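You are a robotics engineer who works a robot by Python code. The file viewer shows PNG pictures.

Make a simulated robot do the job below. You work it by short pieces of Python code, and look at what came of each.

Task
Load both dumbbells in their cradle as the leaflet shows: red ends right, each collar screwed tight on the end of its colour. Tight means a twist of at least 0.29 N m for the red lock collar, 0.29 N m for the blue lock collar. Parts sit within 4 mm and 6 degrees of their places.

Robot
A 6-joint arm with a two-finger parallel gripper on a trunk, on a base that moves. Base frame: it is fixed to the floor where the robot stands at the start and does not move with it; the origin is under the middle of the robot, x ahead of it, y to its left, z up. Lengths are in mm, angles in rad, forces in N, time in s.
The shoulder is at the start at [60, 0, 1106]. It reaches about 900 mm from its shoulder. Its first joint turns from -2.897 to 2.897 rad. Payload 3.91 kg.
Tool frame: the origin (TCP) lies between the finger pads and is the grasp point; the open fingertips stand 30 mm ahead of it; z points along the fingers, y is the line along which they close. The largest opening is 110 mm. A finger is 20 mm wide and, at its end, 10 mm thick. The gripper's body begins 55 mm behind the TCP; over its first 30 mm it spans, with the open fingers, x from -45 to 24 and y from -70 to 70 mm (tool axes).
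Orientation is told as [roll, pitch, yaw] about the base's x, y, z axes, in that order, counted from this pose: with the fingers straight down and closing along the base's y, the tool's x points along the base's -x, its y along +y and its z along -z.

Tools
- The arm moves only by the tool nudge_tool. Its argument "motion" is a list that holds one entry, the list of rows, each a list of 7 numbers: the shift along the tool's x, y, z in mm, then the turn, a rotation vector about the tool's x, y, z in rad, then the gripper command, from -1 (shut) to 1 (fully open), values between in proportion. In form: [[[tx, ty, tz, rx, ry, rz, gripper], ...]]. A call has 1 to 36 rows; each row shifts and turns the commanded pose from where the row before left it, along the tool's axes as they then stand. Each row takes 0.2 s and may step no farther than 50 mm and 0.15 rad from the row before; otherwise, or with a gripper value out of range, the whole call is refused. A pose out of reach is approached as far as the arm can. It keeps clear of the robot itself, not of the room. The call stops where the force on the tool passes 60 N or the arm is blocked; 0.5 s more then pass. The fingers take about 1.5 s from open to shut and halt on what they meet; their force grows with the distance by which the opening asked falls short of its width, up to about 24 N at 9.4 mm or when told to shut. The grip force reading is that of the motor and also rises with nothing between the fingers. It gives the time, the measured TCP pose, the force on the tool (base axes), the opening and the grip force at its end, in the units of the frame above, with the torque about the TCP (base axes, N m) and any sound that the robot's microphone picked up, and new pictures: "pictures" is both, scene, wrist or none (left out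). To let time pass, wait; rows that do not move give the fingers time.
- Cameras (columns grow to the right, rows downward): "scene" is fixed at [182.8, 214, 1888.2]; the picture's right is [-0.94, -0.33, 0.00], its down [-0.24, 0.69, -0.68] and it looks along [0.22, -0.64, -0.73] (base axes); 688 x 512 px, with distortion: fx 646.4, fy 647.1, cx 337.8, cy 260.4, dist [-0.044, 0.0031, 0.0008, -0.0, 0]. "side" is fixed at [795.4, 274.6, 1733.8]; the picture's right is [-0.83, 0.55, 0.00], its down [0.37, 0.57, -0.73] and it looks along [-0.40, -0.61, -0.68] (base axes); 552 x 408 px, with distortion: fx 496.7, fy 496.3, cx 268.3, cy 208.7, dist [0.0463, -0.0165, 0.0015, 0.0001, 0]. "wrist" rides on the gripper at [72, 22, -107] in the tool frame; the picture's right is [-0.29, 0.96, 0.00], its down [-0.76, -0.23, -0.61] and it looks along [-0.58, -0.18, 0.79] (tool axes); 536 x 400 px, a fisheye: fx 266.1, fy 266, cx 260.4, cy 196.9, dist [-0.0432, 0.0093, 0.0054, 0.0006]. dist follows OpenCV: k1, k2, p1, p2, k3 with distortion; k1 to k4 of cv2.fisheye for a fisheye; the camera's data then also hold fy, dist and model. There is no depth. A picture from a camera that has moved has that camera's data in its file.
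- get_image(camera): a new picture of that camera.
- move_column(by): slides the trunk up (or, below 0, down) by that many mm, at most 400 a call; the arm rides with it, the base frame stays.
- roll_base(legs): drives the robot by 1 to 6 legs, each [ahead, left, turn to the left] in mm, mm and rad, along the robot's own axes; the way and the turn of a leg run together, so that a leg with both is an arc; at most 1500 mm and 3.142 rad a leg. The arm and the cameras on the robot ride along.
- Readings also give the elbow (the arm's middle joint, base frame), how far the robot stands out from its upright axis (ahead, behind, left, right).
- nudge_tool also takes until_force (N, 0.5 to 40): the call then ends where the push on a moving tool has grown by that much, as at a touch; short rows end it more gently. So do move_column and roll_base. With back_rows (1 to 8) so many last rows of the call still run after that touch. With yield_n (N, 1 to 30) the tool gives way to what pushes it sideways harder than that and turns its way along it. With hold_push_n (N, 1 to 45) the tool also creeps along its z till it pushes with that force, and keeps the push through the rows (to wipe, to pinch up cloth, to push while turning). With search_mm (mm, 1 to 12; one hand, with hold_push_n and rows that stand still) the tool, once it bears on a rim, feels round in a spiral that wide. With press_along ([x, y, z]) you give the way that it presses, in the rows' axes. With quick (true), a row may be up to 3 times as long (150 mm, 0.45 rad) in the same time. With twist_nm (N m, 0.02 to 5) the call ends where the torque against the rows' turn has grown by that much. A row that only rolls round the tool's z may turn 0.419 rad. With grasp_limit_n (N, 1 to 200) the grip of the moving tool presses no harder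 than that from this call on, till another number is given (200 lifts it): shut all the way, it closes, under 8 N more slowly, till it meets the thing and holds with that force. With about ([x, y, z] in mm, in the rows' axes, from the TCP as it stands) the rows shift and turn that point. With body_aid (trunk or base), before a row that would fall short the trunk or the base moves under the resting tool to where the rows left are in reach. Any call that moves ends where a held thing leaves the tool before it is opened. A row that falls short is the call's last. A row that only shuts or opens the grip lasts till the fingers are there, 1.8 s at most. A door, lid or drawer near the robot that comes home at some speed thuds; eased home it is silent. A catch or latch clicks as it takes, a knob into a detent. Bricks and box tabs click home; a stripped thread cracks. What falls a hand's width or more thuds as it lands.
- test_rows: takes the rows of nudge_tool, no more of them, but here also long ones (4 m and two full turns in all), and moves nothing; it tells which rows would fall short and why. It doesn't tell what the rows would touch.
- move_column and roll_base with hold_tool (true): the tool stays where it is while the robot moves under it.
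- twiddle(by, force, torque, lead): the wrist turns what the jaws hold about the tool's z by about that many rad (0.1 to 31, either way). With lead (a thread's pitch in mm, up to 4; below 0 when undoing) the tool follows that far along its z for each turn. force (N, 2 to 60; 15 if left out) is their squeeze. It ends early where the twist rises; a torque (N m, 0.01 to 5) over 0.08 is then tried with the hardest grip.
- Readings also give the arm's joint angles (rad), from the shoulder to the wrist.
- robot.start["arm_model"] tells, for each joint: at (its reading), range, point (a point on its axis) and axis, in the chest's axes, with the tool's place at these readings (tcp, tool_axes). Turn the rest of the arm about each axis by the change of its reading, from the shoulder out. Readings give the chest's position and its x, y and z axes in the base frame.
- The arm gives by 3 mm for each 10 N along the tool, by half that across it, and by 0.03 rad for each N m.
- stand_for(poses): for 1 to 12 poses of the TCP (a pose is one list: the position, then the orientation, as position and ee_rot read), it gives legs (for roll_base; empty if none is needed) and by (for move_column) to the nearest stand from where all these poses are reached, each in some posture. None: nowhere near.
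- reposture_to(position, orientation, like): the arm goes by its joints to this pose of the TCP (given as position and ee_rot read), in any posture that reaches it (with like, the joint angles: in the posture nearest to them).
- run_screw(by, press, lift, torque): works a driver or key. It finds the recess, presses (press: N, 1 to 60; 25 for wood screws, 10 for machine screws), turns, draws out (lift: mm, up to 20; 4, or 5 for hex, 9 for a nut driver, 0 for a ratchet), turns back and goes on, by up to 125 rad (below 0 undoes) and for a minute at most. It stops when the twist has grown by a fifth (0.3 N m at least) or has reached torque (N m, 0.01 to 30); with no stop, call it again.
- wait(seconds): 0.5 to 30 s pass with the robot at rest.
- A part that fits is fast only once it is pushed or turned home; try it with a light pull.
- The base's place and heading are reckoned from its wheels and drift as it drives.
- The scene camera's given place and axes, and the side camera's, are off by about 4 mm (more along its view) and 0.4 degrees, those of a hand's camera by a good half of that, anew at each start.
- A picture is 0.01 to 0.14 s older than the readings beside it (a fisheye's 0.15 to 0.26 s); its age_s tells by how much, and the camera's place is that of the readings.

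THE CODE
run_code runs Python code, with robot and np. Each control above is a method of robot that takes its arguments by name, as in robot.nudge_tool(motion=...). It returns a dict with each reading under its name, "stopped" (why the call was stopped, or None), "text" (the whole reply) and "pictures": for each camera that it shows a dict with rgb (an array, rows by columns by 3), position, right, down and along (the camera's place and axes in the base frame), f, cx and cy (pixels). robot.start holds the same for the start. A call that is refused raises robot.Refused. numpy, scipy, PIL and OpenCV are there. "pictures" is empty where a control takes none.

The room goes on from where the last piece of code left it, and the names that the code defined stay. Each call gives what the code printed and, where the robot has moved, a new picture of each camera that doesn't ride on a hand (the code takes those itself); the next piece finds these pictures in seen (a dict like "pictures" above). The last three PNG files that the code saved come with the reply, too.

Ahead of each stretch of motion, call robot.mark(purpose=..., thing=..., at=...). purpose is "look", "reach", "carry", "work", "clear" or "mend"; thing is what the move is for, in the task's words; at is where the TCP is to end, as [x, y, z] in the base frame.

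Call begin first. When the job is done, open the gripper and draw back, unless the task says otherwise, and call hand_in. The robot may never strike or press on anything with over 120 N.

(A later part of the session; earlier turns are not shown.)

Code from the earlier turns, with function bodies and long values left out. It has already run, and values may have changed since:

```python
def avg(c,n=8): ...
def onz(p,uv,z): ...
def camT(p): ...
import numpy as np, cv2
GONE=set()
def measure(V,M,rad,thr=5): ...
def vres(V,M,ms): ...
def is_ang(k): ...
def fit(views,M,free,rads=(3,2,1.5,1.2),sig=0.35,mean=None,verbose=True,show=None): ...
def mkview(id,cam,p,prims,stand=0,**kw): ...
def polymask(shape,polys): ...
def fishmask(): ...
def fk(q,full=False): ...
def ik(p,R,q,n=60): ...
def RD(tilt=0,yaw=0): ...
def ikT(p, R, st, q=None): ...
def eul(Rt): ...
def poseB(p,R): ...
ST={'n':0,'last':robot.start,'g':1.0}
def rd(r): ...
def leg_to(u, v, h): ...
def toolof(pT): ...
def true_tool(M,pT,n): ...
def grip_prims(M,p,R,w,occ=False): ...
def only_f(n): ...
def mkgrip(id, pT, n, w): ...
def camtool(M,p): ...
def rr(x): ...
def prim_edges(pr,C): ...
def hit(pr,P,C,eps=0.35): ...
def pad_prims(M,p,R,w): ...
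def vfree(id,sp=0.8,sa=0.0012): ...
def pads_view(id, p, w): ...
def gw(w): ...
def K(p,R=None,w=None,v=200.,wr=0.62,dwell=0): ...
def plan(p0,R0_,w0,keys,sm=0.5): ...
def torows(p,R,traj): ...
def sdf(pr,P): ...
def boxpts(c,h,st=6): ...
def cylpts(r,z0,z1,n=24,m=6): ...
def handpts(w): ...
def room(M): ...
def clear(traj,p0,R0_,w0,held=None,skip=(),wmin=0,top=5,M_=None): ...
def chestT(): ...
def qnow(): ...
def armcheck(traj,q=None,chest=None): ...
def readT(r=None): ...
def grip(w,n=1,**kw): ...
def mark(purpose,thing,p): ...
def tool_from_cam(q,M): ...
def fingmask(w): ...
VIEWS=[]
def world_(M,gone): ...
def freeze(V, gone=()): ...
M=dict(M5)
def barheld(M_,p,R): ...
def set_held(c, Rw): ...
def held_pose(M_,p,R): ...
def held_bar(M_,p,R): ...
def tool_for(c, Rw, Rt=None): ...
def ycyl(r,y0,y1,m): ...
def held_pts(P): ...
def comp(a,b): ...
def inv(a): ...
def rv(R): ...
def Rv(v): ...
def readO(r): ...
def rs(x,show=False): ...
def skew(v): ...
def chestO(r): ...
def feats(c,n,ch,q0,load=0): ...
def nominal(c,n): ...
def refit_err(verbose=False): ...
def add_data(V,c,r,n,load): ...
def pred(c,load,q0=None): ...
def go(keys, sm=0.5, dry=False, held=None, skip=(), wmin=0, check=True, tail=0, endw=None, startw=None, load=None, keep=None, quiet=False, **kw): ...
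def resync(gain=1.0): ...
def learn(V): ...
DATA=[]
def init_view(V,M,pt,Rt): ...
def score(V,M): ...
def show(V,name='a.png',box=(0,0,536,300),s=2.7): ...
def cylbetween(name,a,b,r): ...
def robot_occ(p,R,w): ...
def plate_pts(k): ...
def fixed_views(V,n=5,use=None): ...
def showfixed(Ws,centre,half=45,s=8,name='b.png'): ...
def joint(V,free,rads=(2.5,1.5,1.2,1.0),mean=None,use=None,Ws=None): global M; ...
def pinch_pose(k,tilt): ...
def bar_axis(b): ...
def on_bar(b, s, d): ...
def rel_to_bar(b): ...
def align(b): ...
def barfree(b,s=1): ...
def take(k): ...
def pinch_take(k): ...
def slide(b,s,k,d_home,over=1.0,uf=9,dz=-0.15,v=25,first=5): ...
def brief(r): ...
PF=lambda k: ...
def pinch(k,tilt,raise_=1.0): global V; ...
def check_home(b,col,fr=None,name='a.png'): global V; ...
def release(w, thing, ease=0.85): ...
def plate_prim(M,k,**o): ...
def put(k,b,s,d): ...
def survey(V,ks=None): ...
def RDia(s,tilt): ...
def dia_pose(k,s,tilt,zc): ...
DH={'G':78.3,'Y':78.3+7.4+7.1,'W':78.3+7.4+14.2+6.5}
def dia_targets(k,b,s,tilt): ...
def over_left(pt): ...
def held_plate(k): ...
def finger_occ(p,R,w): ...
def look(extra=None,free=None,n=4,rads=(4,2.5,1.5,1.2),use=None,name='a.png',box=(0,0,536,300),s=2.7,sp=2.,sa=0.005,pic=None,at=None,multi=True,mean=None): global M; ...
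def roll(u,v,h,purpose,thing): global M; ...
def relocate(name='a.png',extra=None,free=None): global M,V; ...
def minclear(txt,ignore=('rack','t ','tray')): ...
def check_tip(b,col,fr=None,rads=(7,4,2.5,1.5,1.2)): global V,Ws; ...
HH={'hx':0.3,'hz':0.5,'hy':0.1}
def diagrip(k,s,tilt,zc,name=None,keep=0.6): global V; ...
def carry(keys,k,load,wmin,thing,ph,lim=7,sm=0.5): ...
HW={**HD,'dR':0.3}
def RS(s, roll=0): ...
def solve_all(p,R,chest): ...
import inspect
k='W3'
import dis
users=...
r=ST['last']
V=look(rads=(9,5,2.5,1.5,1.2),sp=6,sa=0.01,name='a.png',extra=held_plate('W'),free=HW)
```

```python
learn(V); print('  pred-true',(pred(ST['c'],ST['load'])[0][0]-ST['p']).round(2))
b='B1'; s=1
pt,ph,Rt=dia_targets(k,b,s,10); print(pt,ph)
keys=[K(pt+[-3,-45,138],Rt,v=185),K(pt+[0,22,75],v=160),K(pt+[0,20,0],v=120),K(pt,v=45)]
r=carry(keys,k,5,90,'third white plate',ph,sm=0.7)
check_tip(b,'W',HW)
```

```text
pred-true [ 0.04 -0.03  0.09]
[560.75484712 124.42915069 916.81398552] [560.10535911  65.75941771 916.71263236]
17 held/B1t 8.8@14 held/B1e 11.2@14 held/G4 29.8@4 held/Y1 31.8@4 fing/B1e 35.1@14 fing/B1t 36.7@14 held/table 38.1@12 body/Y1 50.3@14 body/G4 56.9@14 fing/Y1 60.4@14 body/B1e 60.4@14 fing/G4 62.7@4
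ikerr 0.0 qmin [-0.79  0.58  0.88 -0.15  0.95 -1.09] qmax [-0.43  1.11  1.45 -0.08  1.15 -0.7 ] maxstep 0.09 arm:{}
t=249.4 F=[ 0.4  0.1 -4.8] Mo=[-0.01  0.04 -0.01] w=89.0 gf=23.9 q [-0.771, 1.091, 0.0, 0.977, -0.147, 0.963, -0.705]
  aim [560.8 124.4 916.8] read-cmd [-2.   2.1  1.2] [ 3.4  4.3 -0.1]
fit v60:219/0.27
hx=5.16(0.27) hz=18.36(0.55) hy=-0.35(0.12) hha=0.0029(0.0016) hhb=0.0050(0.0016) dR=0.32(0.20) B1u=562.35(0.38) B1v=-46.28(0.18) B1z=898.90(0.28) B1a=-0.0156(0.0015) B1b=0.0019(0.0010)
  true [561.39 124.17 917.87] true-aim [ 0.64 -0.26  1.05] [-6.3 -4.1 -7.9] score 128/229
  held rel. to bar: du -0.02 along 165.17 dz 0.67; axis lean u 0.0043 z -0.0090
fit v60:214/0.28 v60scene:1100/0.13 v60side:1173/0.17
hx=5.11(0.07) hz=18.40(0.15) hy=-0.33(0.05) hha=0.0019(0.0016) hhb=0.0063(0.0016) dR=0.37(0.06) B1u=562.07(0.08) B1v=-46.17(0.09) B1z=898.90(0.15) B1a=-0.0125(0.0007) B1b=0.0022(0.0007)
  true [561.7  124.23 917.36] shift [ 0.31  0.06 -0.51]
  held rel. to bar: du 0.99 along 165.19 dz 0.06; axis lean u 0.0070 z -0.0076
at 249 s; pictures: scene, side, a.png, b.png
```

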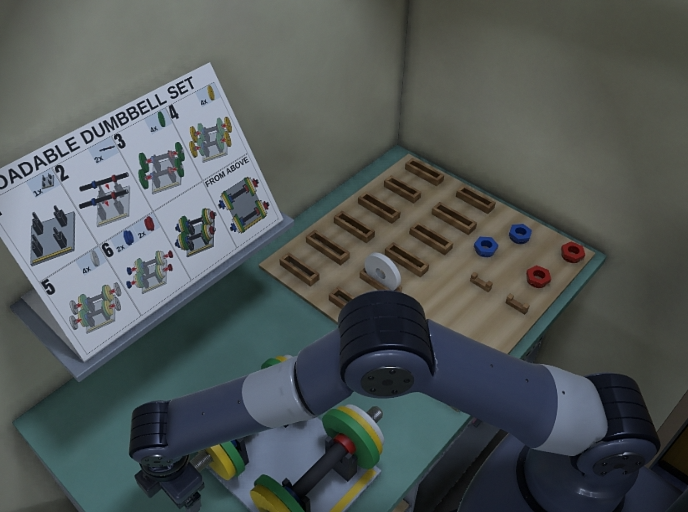

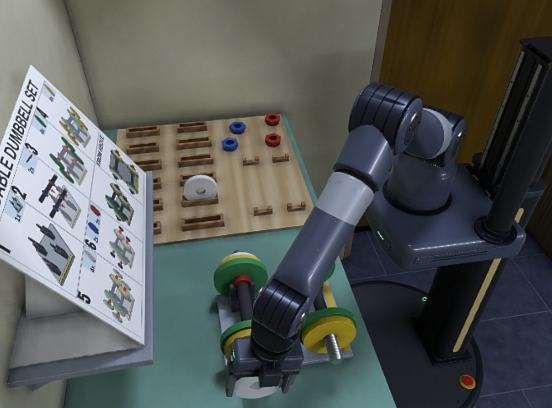

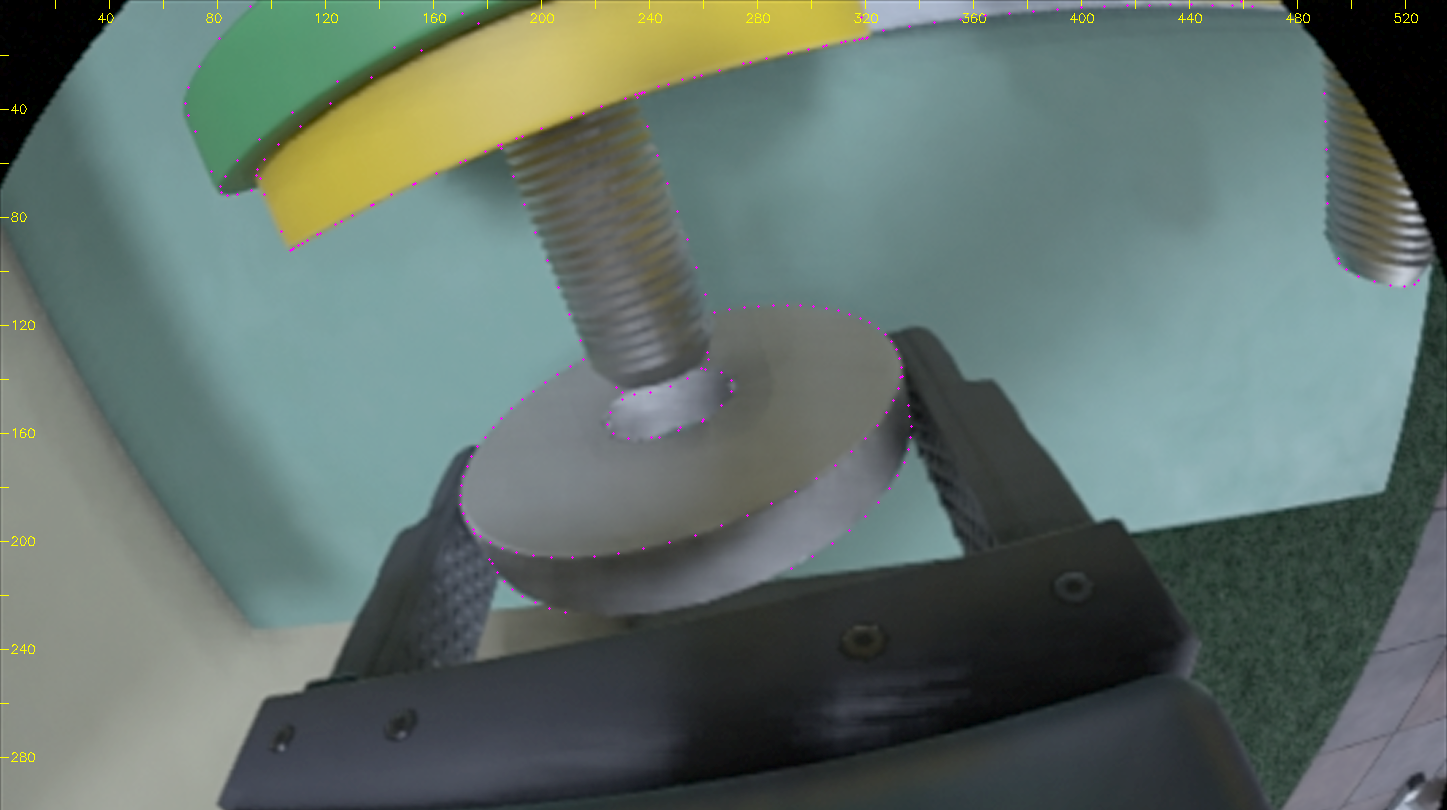

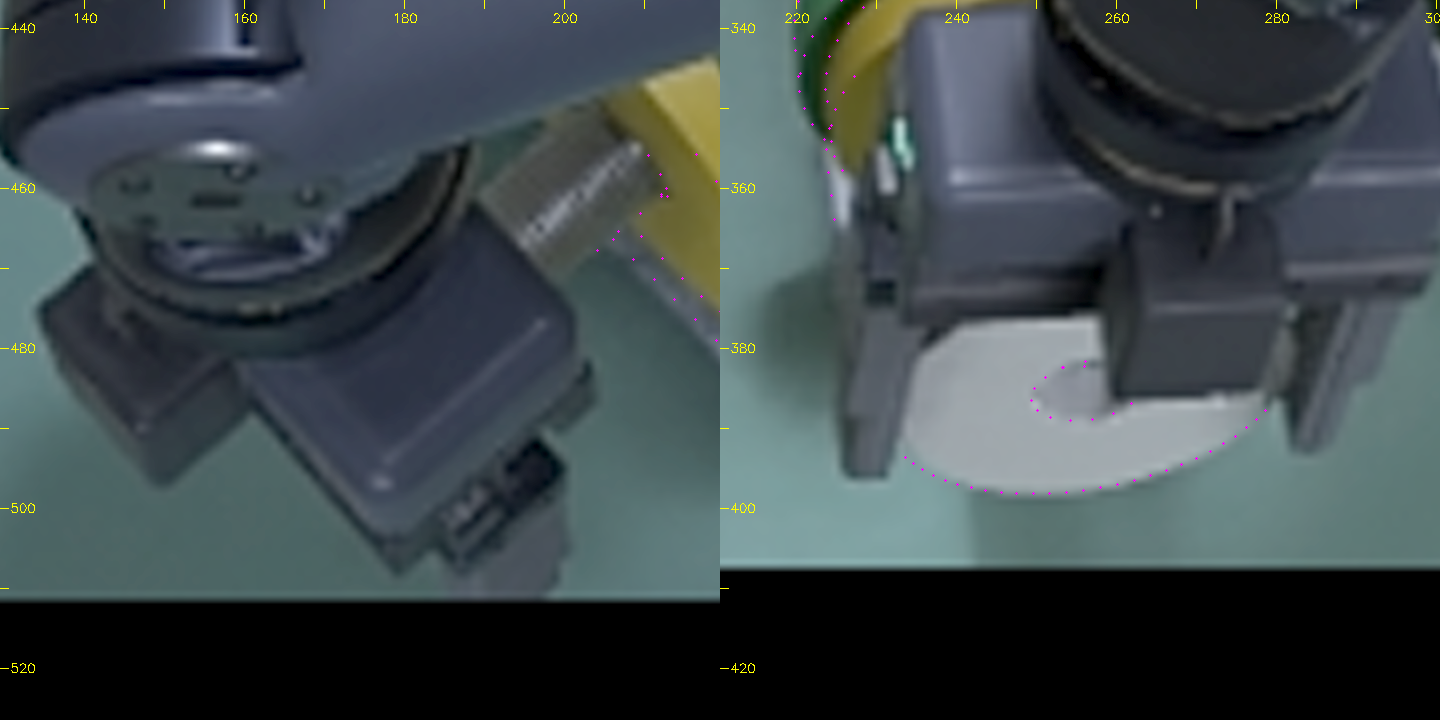

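```python
V_thread=V
r=slide(b,s,'W',DH['W'],over=4.0,uf=9,dz=0,first=4)
check_home(b,'W',{**HH,'hhb':0.02})
print(V_thread.keys())
```

```text
held rel. to bar: du 0.99 along 165.19 dz 0.06; axis lean u 0.0070 z -0.0076
t=252.5 F=[-0.1  6.5 -6.8] Mo=[ 0.12 -0.02 -0.03] w=89.0 gf=24.5 q [-0.695, 0.991, 0.0, 1.187, -0.141, 0.836, -0.78]
  aim [559.9  61.3 917.2] read-cmd [-1.3  5.4 -0.3] [3.6 0.5 0.8]
fit v61:281/0.34
hx=5.13(0.25) hz=18.96(0.20) hy=-0.32(0.07) hhb=-0.0031(0.0079) B1u=561.69(0.12) B1v=-46.53(0.08) B1a=-0.0114(0.0011)
  true [558.82  65.13 917.29] true-aim [-1.07  3.83  0.09] [ 5.4 -1.3  3.8] score 152/299
  held rel. to bar: du -0.49 along 106.67 dz -0.49; axis lean u -0.0031 z -0.0039
dict_keys(['id', 'cam', 'p', 'Rm', 'img', 'prims', 'stand', 'mask', 'use', 'raw', 'aim', 'read', 'gone', 'true', 'M', 'fixed'])
at 253 s; pictures: scene, side, a.png
```

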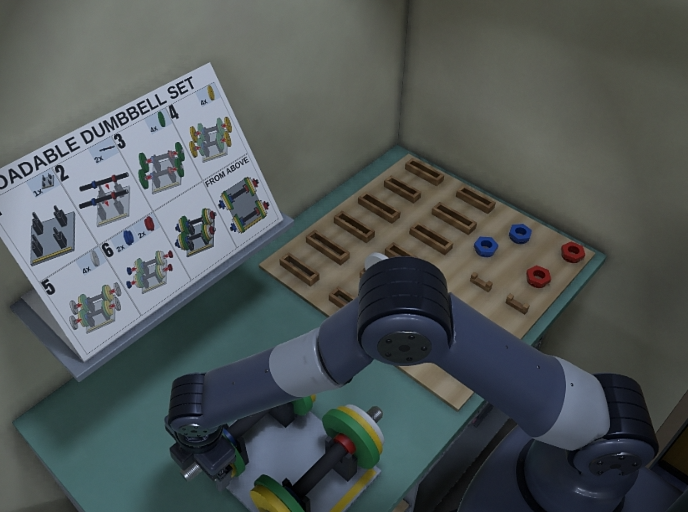

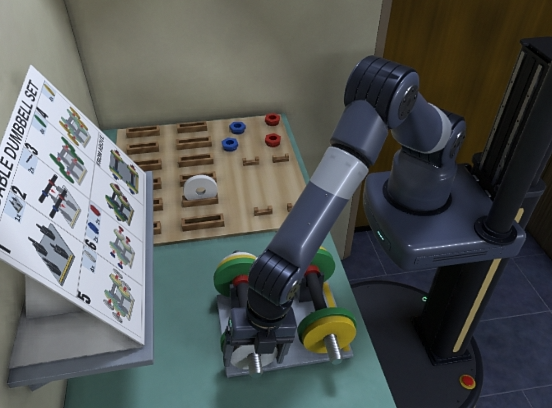

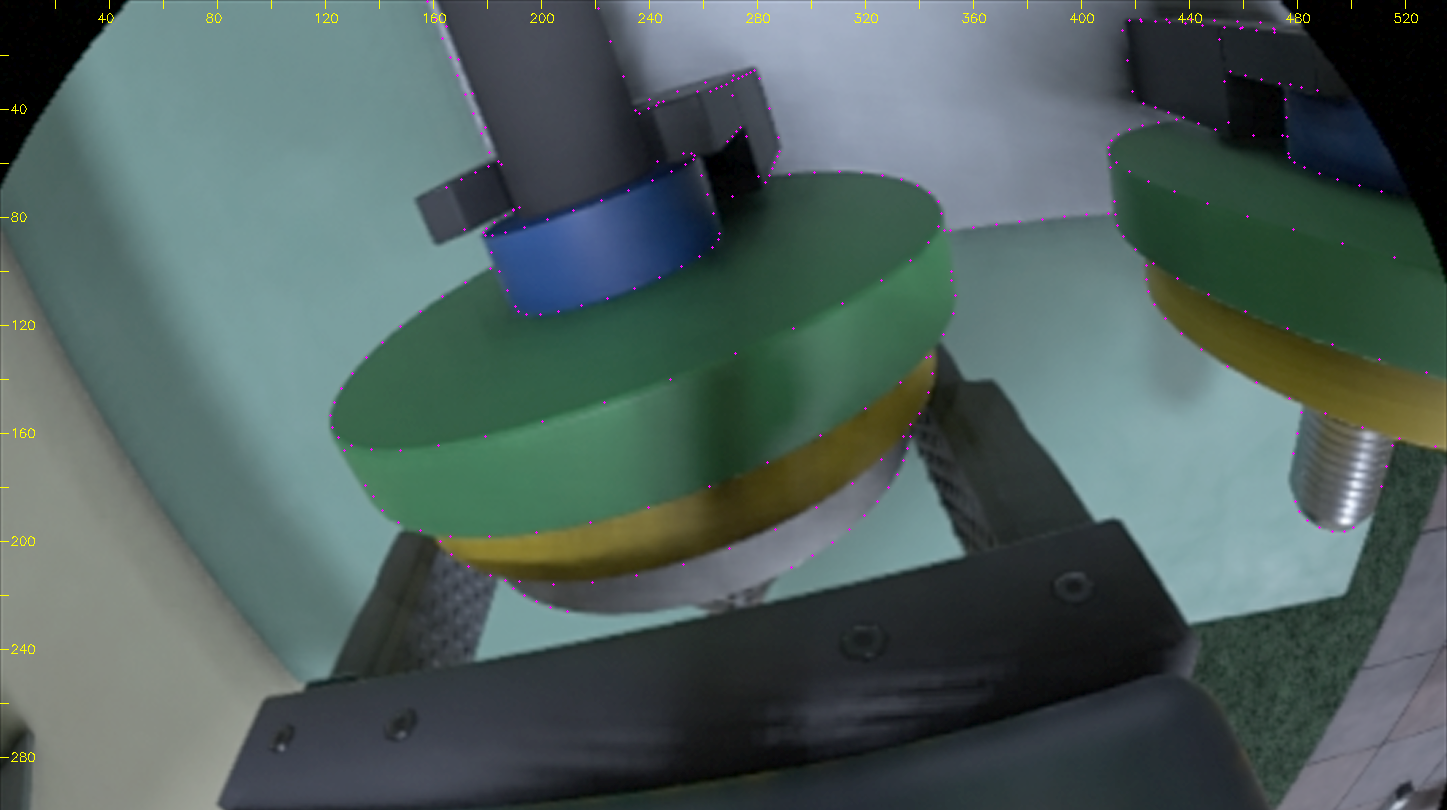

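```python
put(k,b,s,106.5); release(102,'third white plate')
k='W1'; s=1
tg,Rg=dia_pose(k,s,0,14); hv=tg-Rg[:,2]*55; print(tg,hv)
pa=ST['p'].copy()
keys=[K(pa+[0,8,30],w=102,v=110),K(pa+[3,0,105],v=220),K((590,-200,1030),Rg,v=300),K(hv+[0,25,35],v=260),K(hv,v=120)]
go(keys,sm=0.5,dry=True)
```

```text
t=253.3 F=[-0.5  1.3 -0.1] Mo=[0.01 0.03 0.01] w=102.4 gf=0.0 q [-0.7, 0.993, 0.0, 1.185, -0.141, 0.834, -0.775]
[ 625.96692373 -466.3600123   883.00385749] [ 625.96692373 -466.3600123   938.00385749]
17 rows; fing/Y1 2.6@0 fing/W3 4.0@1 fing/G4 16.9@0 fing/W1 19.2@16 body/G4 20.9@0 body/Y1 26.9@0 fing/G3 32.3@0
   ikerr 0.0 qmin [-0.7   0.69  1.15 -0.14  0.86 -1.89] qmax [ 0.33  0.98  1.35 -0.01  1.1  -0.78] maxstep 0.13 arm:{}
   every row is in reach
at 253 s; pictures: scene, side
```

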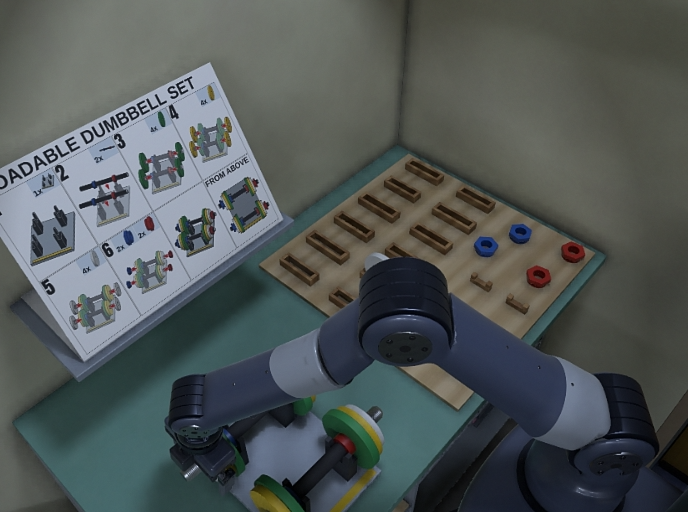

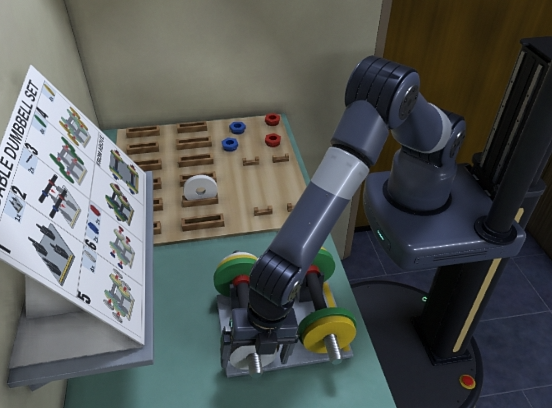

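```python
mark('reach','fourth white plate',tg)
r=go(keys,sm=0.5,check=False); assert not r['stopped']
V=look(free=PF(k)); learn(V)
```

```text
Traceback (most recent call last):
  File "code94", line 2, in <module>
    r=go(keys,sm=0.5,check=False); assert not r['stopped']
Refused: row 6 steps farther than a row can; nothing moved
at 253 s; pictures: scene, side
```

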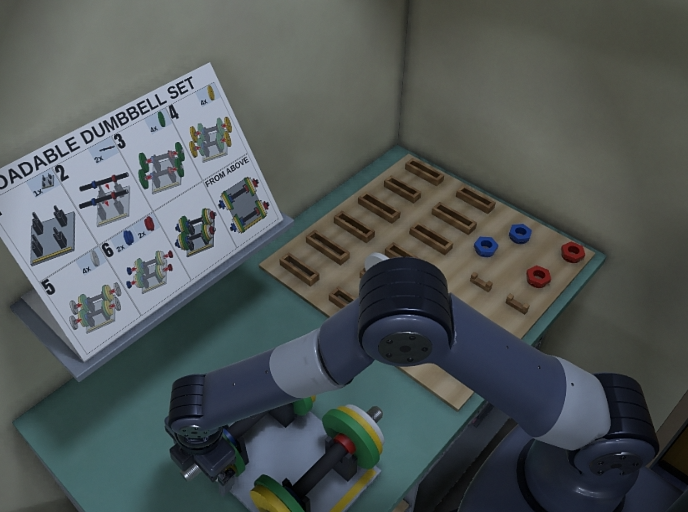

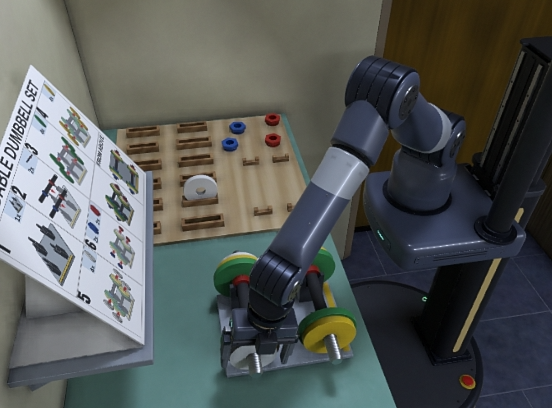

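```python
keys=[K(pa+[0,8,30],w=102,v=110),K(pa+[3,0,105],v=220),K((590,-200,1030),Rg,v=238),K(hv+[0,25,35],v=238),K(hv,v=120)]
r=go(keys,sm=0.5,check=False); assert not r['stopped']
V=look(free=PF(k)); learn(V)
```

```text
t=257.4 F=[ 0.4 -0.2  0. ] Mo=[-0.03  0.02 -0.04] w=102.4 gf=0.1 q [0.316, 0.949, 0.0, 1.175, -0.009, 1.023, -1.88]
  aim [ 626.  -466.4  938. ] read-cmd [-1.5  3.  -0.8] [ 3.5  2.9 -1.2]
fit v62:307/0.27
W1u=625.60(0.12) W1v=-470.79(0.13) W1z=869.19(0.26) W1a=-0.0051(0.0021) W1b=-0.0087(0.0028)
  true [ 625.33 -462.76  938.98] true-aim [-0.64  3.6   0.98] [4.5 1.1 2.1] score 186/313
at 257 s; pictures: scene, side, a.png
```

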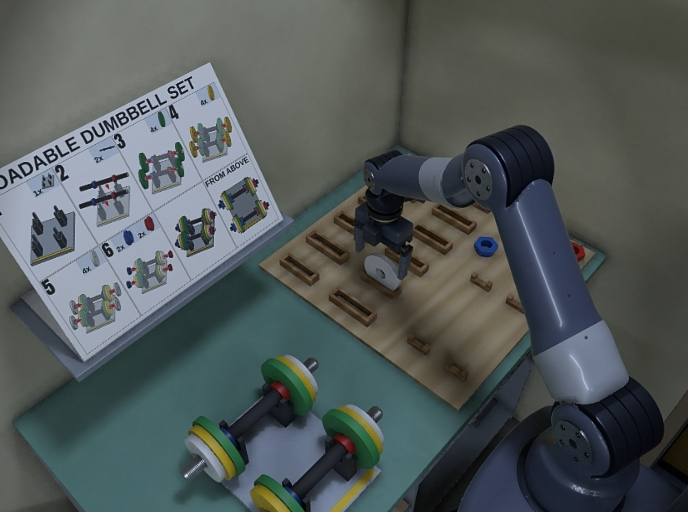

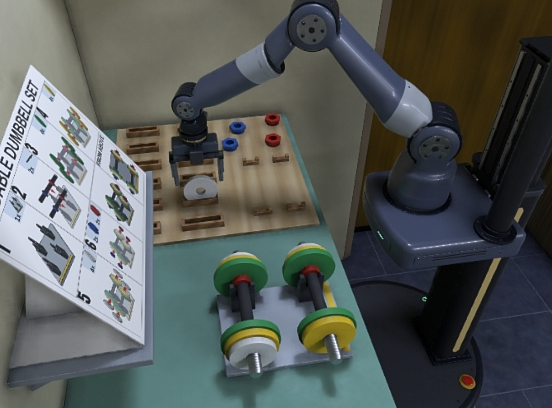

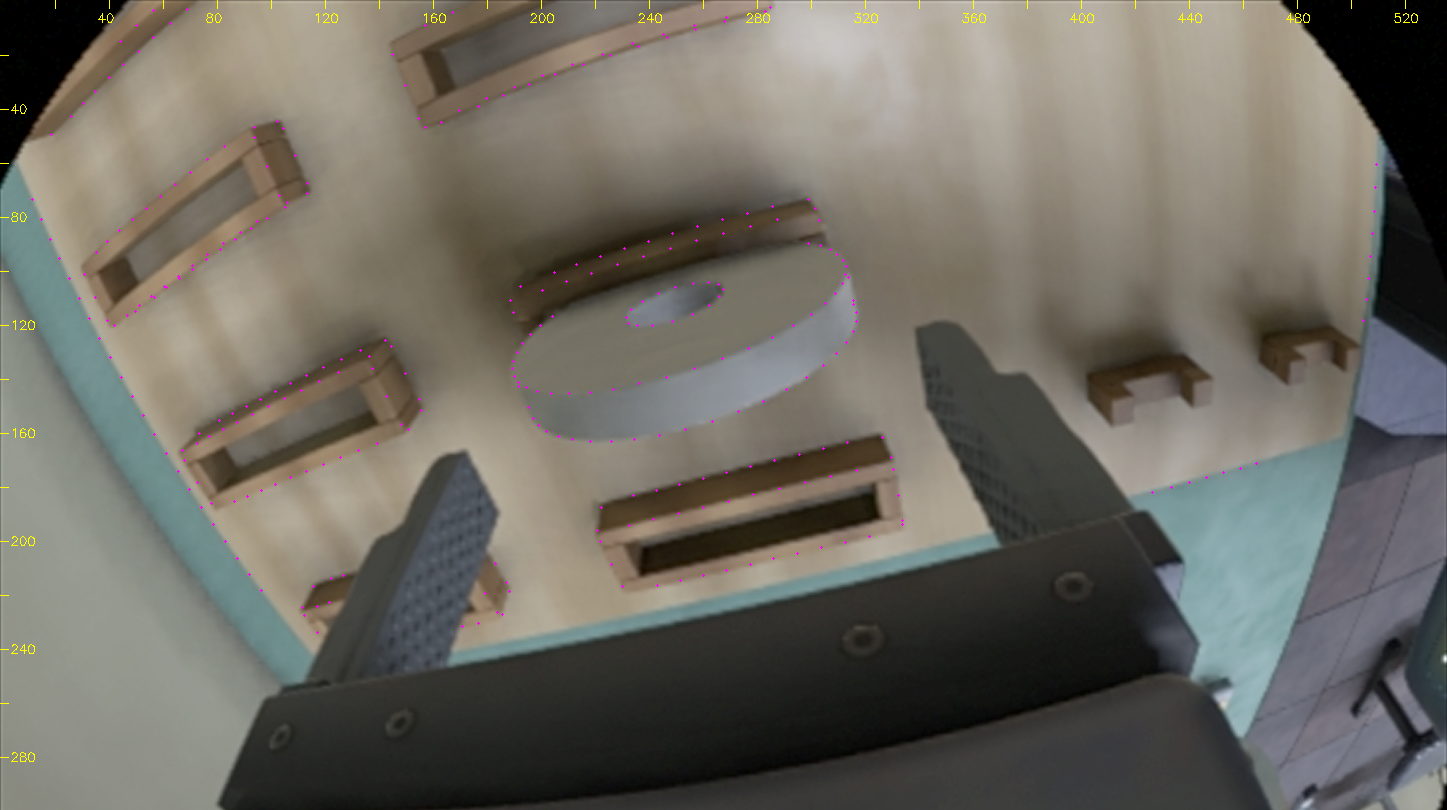

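```python
diagrip('W1',1,0,14,keep=0.8)
M['dR']=0.1; M['drh']=-0.2
b='B2'; s=1
pt,ph,Rt=dia_targets(k,b,s,0); print(pt,ph)
pa=ST['p'].copy()
keys=[K(pa+[0,0,38],v=65),K(pa+[-35,50,110],v=160),K((pt[0]+45,-200,1045),Rt,v=185),K((pt[0]+8,-90,1052),v=185),K(pt+[0,-45,138],v=185),K(pt+[0,22,75],v=160),K(pt+[0,20,0],v=120),K(pt,v=45)]
tr=plan(ST['p'],ST['R'],ST['w'],keys,0.7); hp=held_pts(plate_pts('W'))
print(len(tr),clear(tr[2:],*tr[1][:2],ST['w'],hp,(),90,top=12)); print(armcheck(tr))
```

```text
7 rows; fing/W1 5.9@4 fing/rack 10.3@6 body/W1 23.9@6 fing/tray 29.0@6 fing/table 37.0@6 body/rack 95.3@6
t=260.8 F=[-0.3 -1.6 -0.5] Mo=[-0.06  0.04 -0.01] w=88.5 gf=24.2 q [0.319, 1.049, 0.0, 1.173, -0.012, 0.923, -1.88]
  aim [ 625.6 -466.2  883.2] read-cmd [-1.4  4.3 -1.7] [ 5.2  4.3 -0.5]
fit v63:290/0.35
W1u=625.98(0.11) W1v=-471.20(0.10) W1z=869.63(0.16) W1a=-0.0031(0.0021) W1b=-0.0007(0.0026)
  true [ 625.79 -467.89  881.1 ] true-aim [ 0.19 -1.71 -2.09] [4.7 0.6 0.3] score 153/293
in hand [ 3.36 -0.2  11.45]
[411.7211803  121.20585491 911.00984813] [411.38182209  62.53359588 910.86655862]
33 held/B2t 8.8@30 held/B2e 11.2@30 fing/rack 24.4@0 held/G3 31.0@20 held/Y2 32.7@20 fing/B2e 34.3@30 held/rack 36.1@3 fing/B2t 36.1@30 held/table 38.2@28 held/G2 38.7@15 fing/tray 43.0@0 body/Y2 45.8@30
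ikerr 0.0 qmin [-0.94  0.36  1.17 -0.01  0.89 -1.9 ] qmax [ 0.33  1.05  1.79  0.01  1.11 -0.62] maxstep 0.10 arm:{}
at 261 s; pictures: scene, side
```

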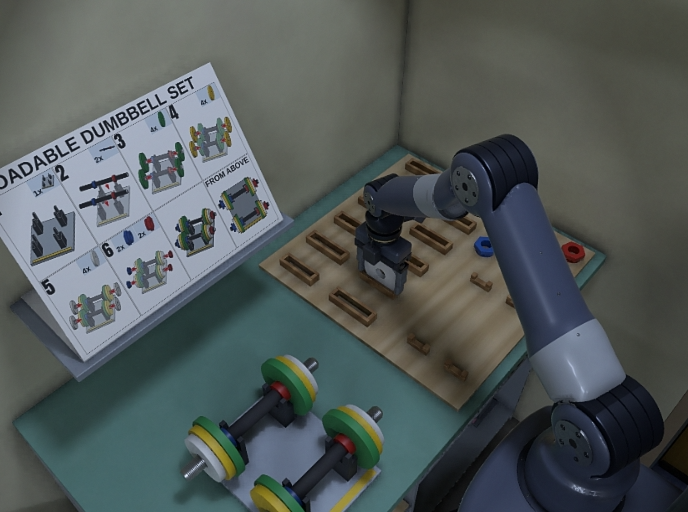

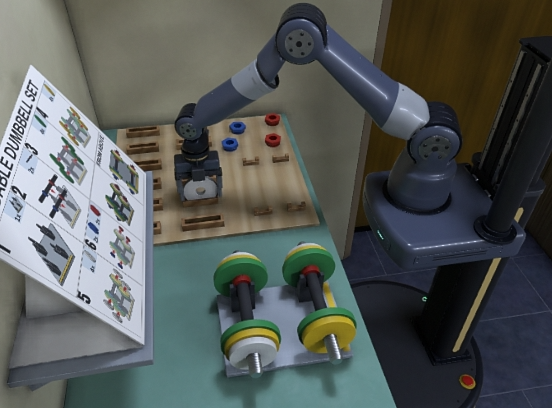

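```python
r=carry(keys,k,5,90,'fourth white plate',ph,sm=0.7)
check_tip(b,'W',HW)
print(M['RG'],M['RY'],M['RW'],M['tG'],M['tY'],M['tW'])
```

```text
33 held/B2t 8.8@30 held/B2e 11.2@30 fing/rack 24.4@0 held/G3 31.0@20 held/Y2 32.7@20 fing/B2e 34.3@30 held/rack 36.1@3 fing/B2t 36.1@30 held/table 38.2@28 held/G2 38.7@15 fing/tray 43.0@0 body/Y2 45.8@30
ikerr 0.0 qmin [-0.94  0.36  1.17 -0.01  0.89 -1.9 ] qmax [ 0.33  1.05  1.79  0.01  1.11 -0.62] maxstep 0.10 arm:{}
t=263.4 F=[ 0.6  0.1 -0.2] Mo=[-0.    0.05  0.01] w=39.0 gf=0.1 q [0.15, 0.646, 0.0, 1.494, -0.017, 1.011, -1.709]
  >> heard: thud
  >> stopped in row 11: the held thing left the tool; the commanded pose is now the measured one
  aim [ 559.  -355.6 1006.1] read-cmd [0. 0. 0.] [-7.1  4.8  2.7]
Traceback (most recent call last):
  File "code97", line 1, in <module>
    r=carry(keys,k,5,90,'fourth white plate',ph,sm=0.7)
  File "code70", line 7, in carry
    mark('carry',thing,ph); r=go(keys,sm=sm,check=False,load=load); assert not r['stopped']; return r
                                                                           ^^^^^^^^^^^^^^^^
AssertionError
at 264 s; pictures: scene, side
```

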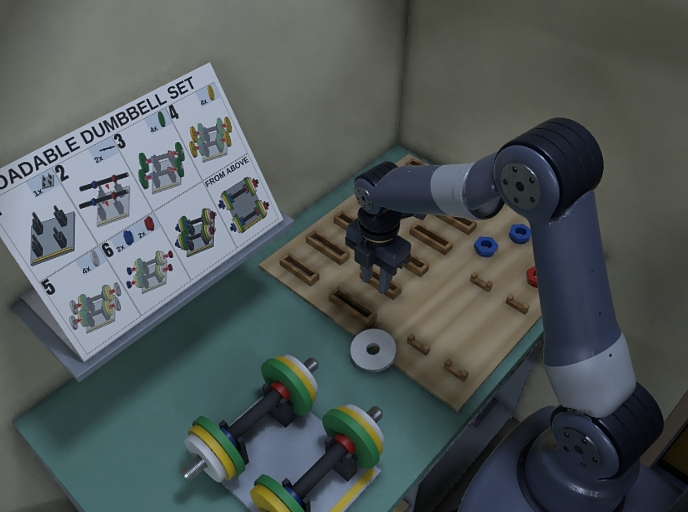

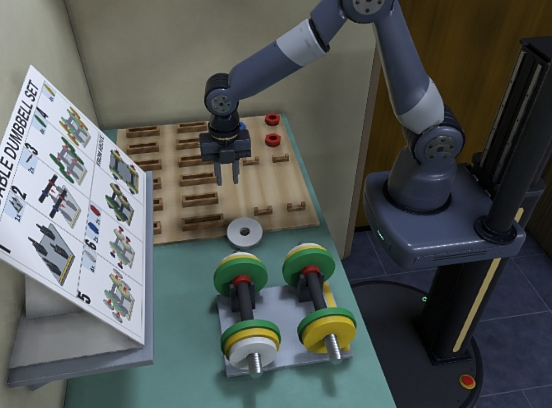

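```python
print(ST['last']['text'])
print(ST['p'],ST['w'],ST['load'])
ST['load']=0
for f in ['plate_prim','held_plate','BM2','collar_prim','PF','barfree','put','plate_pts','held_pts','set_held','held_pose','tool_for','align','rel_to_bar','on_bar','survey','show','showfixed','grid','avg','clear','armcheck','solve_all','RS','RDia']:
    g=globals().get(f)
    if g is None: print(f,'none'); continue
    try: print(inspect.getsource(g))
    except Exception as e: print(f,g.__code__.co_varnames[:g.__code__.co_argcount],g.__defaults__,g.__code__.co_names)
V=look(name='a.png')
```

```text
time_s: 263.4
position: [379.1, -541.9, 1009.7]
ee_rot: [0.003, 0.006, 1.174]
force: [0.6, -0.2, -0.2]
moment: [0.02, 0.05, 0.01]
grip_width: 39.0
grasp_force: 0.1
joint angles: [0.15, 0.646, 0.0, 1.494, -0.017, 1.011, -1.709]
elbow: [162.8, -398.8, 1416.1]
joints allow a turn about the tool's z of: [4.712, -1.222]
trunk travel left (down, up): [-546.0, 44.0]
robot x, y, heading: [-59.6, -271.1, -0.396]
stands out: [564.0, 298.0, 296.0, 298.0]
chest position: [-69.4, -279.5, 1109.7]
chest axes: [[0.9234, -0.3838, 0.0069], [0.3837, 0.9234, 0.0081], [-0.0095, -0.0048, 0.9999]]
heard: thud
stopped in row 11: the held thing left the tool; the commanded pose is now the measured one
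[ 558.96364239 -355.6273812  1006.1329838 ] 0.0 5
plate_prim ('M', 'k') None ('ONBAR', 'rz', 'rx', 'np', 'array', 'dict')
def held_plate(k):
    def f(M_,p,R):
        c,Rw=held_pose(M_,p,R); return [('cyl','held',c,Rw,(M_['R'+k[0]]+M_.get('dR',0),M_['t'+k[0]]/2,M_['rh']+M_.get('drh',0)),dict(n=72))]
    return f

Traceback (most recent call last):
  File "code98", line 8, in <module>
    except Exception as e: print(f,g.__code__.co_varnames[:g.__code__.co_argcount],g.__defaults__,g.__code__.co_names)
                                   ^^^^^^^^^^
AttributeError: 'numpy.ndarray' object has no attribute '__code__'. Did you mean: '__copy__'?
at 264 s; pictures: none, as the robot has not moved
```

```python
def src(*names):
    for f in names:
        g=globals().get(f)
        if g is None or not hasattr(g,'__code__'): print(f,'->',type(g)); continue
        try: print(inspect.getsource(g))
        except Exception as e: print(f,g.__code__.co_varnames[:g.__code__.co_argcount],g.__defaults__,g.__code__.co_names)
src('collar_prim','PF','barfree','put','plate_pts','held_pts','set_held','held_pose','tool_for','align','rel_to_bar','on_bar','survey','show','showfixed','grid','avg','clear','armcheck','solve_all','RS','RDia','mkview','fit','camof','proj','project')
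dis.dis(plate_prim)
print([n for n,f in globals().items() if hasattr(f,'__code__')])
V=look(name='a.png')
```

```text
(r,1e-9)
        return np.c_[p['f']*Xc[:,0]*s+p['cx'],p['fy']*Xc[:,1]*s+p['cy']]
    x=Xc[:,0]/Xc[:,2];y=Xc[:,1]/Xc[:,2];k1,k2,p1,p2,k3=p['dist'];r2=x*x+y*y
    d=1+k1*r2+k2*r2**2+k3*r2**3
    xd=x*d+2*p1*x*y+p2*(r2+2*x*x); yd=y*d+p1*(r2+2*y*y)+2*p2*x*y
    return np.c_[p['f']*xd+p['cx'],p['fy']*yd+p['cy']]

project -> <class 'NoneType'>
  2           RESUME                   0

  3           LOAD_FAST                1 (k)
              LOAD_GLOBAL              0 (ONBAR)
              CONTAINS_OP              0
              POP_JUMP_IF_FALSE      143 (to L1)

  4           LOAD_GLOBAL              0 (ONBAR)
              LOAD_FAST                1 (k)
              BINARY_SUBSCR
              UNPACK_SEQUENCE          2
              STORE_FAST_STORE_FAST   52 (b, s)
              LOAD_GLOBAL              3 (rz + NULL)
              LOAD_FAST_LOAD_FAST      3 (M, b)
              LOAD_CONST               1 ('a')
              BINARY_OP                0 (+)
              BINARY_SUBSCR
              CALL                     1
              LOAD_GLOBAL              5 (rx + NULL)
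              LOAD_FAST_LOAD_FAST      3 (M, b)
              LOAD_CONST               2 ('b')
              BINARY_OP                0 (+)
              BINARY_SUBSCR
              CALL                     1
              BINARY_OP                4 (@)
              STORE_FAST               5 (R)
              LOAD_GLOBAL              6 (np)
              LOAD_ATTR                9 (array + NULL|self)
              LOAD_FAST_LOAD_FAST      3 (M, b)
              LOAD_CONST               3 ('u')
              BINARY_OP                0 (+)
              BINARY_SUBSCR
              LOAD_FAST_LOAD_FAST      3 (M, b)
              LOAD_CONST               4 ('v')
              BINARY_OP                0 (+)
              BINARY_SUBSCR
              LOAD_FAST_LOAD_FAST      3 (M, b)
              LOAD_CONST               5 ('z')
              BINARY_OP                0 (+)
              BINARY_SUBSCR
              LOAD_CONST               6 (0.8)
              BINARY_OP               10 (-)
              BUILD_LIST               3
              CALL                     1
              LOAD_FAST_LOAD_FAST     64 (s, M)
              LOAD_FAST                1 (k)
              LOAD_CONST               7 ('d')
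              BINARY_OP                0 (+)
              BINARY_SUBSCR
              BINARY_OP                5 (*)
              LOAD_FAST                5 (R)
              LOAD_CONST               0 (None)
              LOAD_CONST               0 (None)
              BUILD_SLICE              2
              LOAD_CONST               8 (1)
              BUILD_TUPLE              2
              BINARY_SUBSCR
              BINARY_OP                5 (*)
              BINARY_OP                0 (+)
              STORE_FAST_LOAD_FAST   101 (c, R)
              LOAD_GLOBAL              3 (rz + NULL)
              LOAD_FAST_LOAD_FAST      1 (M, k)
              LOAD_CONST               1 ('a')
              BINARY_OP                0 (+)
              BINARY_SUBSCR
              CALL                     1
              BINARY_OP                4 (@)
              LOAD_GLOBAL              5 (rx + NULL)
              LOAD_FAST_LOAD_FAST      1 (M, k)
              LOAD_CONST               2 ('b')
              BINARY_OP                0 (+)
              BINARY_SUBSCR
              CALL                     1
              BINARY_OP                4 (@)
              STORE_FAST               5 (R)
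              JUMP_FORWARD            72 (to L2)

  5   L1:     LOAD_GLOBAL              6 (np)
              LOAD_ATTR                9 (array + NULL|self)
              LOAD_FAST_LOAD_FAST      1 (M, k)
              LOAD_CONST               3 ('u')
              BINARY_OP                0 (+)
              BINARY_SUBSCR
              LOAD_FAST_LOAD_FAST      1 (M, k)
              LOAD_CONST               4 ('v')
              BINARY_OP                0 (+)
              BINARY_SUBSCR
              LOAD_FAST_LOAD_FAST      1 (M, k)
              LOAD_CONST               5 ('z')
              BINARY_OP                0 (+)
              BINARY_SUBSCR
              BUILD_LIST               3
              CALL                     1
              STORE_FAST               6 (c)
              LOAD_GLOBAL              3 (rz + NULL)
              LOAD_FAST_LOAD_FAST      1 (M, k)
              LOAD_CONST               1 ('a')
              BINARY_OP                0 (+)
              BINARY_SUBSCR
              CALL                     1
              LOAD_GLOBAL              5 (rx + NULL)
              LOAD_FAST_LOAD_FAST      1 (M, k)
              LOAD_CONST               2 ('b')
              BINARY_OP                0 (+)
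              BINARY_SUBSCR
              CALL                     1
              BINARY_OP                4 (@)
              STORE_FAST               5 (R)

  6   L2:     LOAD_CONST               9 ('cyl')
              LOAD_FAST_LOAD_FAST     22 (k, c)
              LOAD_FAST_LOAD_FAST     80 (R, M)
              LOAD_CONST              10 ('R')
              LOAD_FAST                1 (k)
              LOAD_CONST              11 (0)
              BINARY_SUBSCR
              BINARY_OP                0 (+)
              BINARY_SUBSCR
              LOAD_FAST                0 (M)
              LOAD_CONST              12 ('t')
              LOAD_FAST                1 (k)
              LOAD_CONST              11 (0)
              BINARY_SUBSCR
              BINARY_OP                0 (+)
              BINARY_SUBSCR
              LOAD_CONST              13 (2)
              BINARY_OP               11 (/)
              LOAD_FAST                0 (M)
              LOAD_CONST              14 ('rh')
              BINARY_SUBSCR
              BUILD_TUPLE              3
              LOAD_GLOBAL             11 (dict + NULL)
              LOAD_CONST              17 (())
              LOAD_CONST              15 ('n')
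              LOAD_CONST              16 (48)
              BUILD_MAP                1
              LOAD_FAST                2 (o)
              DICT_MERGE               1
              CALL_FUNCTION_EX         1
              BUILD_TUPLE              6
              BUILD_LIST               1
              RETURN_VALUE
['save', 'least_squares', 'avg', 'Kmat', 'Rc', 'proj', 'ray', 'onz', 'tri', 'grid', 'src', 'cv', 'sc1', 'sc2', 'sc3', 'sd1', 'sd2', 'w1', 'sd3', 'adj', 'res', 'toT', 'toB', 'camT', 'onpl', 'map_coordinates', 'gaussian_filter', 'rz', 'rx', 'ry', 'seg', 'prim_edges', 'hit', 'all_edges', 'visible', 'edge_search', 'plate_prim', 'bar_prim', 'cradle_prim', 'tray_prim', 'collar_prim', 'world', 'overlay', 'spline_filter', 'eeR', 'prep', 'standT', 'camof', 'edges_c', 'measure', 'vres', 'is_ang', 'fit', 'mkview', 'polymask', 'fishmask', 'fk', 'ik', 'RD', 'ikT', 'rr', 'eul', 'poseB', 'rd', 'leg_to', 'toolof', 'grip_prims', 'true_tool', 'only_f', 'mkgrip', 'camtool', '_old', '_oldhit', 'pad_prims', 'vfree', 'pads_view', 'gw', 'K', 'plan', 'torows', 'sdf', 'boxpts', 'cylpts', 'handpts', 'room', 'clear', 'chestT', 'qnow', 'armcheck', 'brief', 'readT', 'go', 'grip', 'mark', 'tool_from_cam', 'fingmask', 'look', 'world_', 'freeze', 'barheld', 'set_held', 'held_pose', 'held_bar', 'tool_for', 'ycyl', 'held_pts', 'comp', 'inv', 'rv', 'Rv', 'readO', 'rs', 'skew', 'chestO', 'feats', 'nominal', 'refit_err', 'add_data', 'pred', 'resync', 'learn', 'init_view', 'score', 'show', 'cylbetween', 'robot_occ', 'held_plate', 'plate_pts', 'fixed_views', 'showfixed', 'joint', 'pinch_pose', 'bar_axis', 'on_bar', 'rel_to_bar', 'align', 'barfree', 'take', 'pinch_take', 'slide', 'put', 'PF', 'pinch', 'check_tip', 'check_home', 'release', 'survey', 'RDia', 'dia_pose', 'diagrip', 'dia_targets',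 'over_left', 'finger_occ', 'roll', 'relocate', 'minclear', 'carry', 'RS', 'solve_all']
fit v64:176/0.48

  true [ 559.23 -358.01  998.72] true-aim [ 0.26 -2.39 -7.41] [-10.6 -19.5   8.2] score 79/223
at 264 s; pictures: a.png
```

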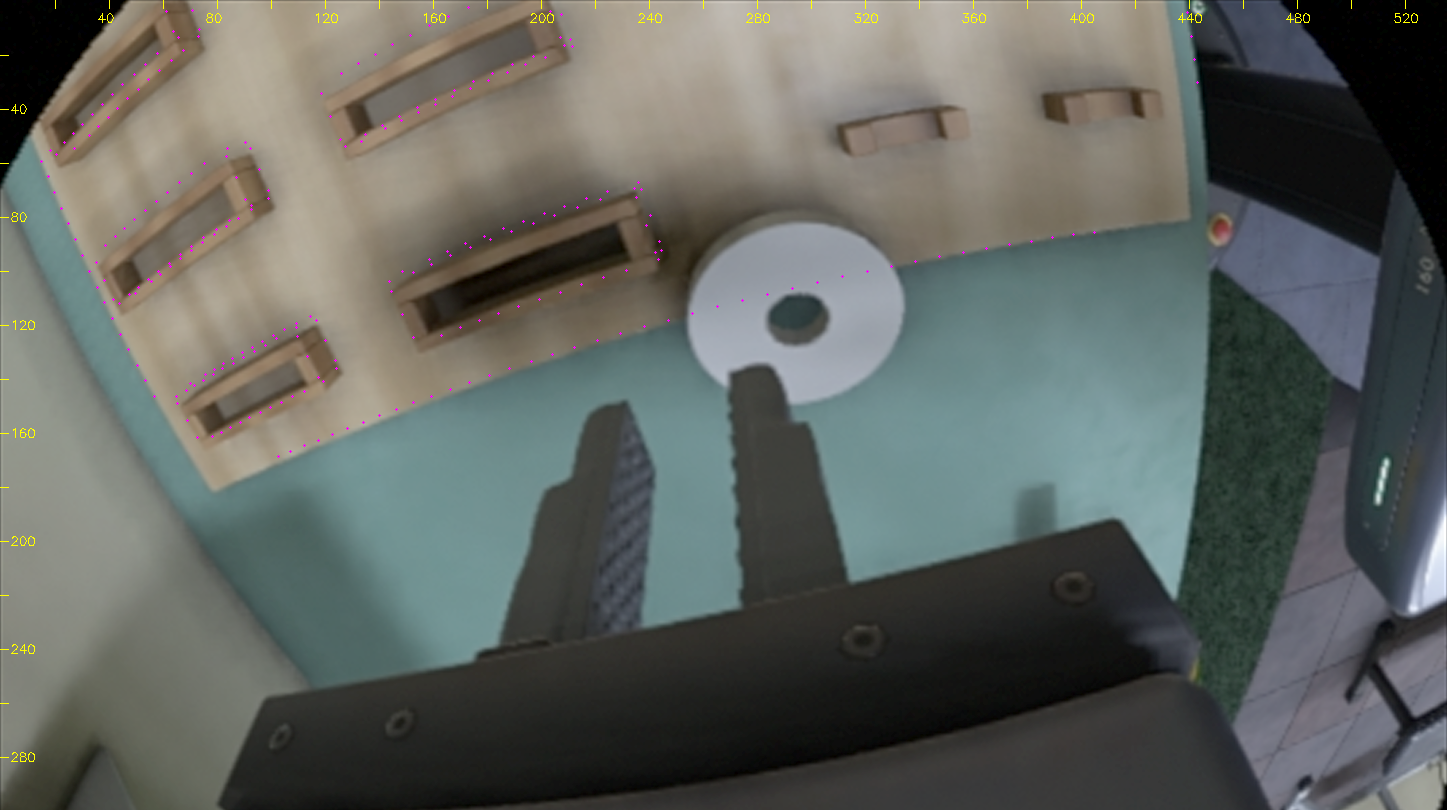

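```python
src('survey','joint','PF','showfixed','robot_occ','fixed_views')
GONE.discard('W1')
pS=avg('scene',4); pD=avg('side',4)
print(type(pS),list(pS.keys()))
```

```text
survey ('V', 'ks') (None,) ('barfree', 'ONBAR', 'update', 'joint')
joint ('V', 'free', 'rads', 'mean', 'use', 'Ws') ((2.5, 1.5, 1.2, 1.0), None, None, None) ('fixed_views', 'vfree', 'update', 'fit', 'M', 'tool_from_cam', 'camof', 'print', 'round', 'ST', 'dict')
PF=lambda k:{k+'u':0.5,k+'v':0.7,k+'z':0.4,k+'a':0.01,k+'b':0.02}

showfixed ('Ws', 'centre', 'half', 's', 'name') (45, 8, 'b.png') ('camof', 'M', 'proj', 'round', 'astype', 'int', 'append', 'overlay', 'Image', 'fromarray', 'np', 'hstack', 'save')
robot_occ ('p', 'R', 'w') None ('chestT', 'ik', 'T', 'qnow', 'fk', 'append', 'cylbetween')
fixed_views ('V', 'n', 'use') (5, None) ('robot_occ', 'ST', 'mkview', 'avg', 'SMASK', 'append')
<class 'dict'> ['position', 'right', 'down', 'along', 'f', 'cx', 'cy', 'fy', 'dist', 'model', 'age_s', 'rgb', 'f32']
at 264 s; pictures: none, as the robot has not moved
```

```python
print(onz(camT(pS),[(373,349)],833), onz(camT(pD),[(244.5,231)],833))
g0=onz(camT(pS),[(373,349)],833)[0]
M.update(W1u=g0[0],W1v=g0[1],W1z=828.5,W1a=0.,W1b=1.43)
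ST['w']=39.; ST['load']=0
ST['c']=readO(ST['last']); ST['p'],ST['R']=pred(ST['c'],0)[0]; print(ST['p'])
FR={'W1u':4,'W1v':4,'W1z':2,'W1a':0.1,'W1b':0.05}
V=look(rads=(9,5,2.5,1.5,1.2),sp=4,sa=0.008,free=FR,name=None)
Ws=joint(V,FR,rads=(4,2.5,1.5,1.2,1.0)); show(V); showfixed(Ws,np.array([M['W1u'],M['W1v'],M['W1z']]))
```

```text
[[ 530.80434508 -323.36162965  833.        ]] [[ 525.10038996 -320.32336823  833.        ]]
[ 557.28997526 -361.89745371 1006.69832261]
fit v65:332/0.22
W1u=527.19(0.16) W1v=-326.91(0.22) W1z=830.25(0.57) W1a=0.0032(0.0281) W1b=1.3443(0.0063)
  true [ 558.23 -362.44 1006.83] true-aim [ 0.94 -0.54  0.13] [-4.8 -8.8 -1.5] score 222/341
fit v65:333/0.21 v65scene:1290/0.15 v65side:1521/0.18
W1u=527.06(0.08) W1v=-326.69(0.09) W1z=829.50(0.14) W1a=0.0113(0.0212) W1b=1.3387(0.0042)
  true [ 557.98 -362.04 1006.53] shift [-0.25  0.4  -0.3 ]
at 264 s; pictures: a.png, b.png
```

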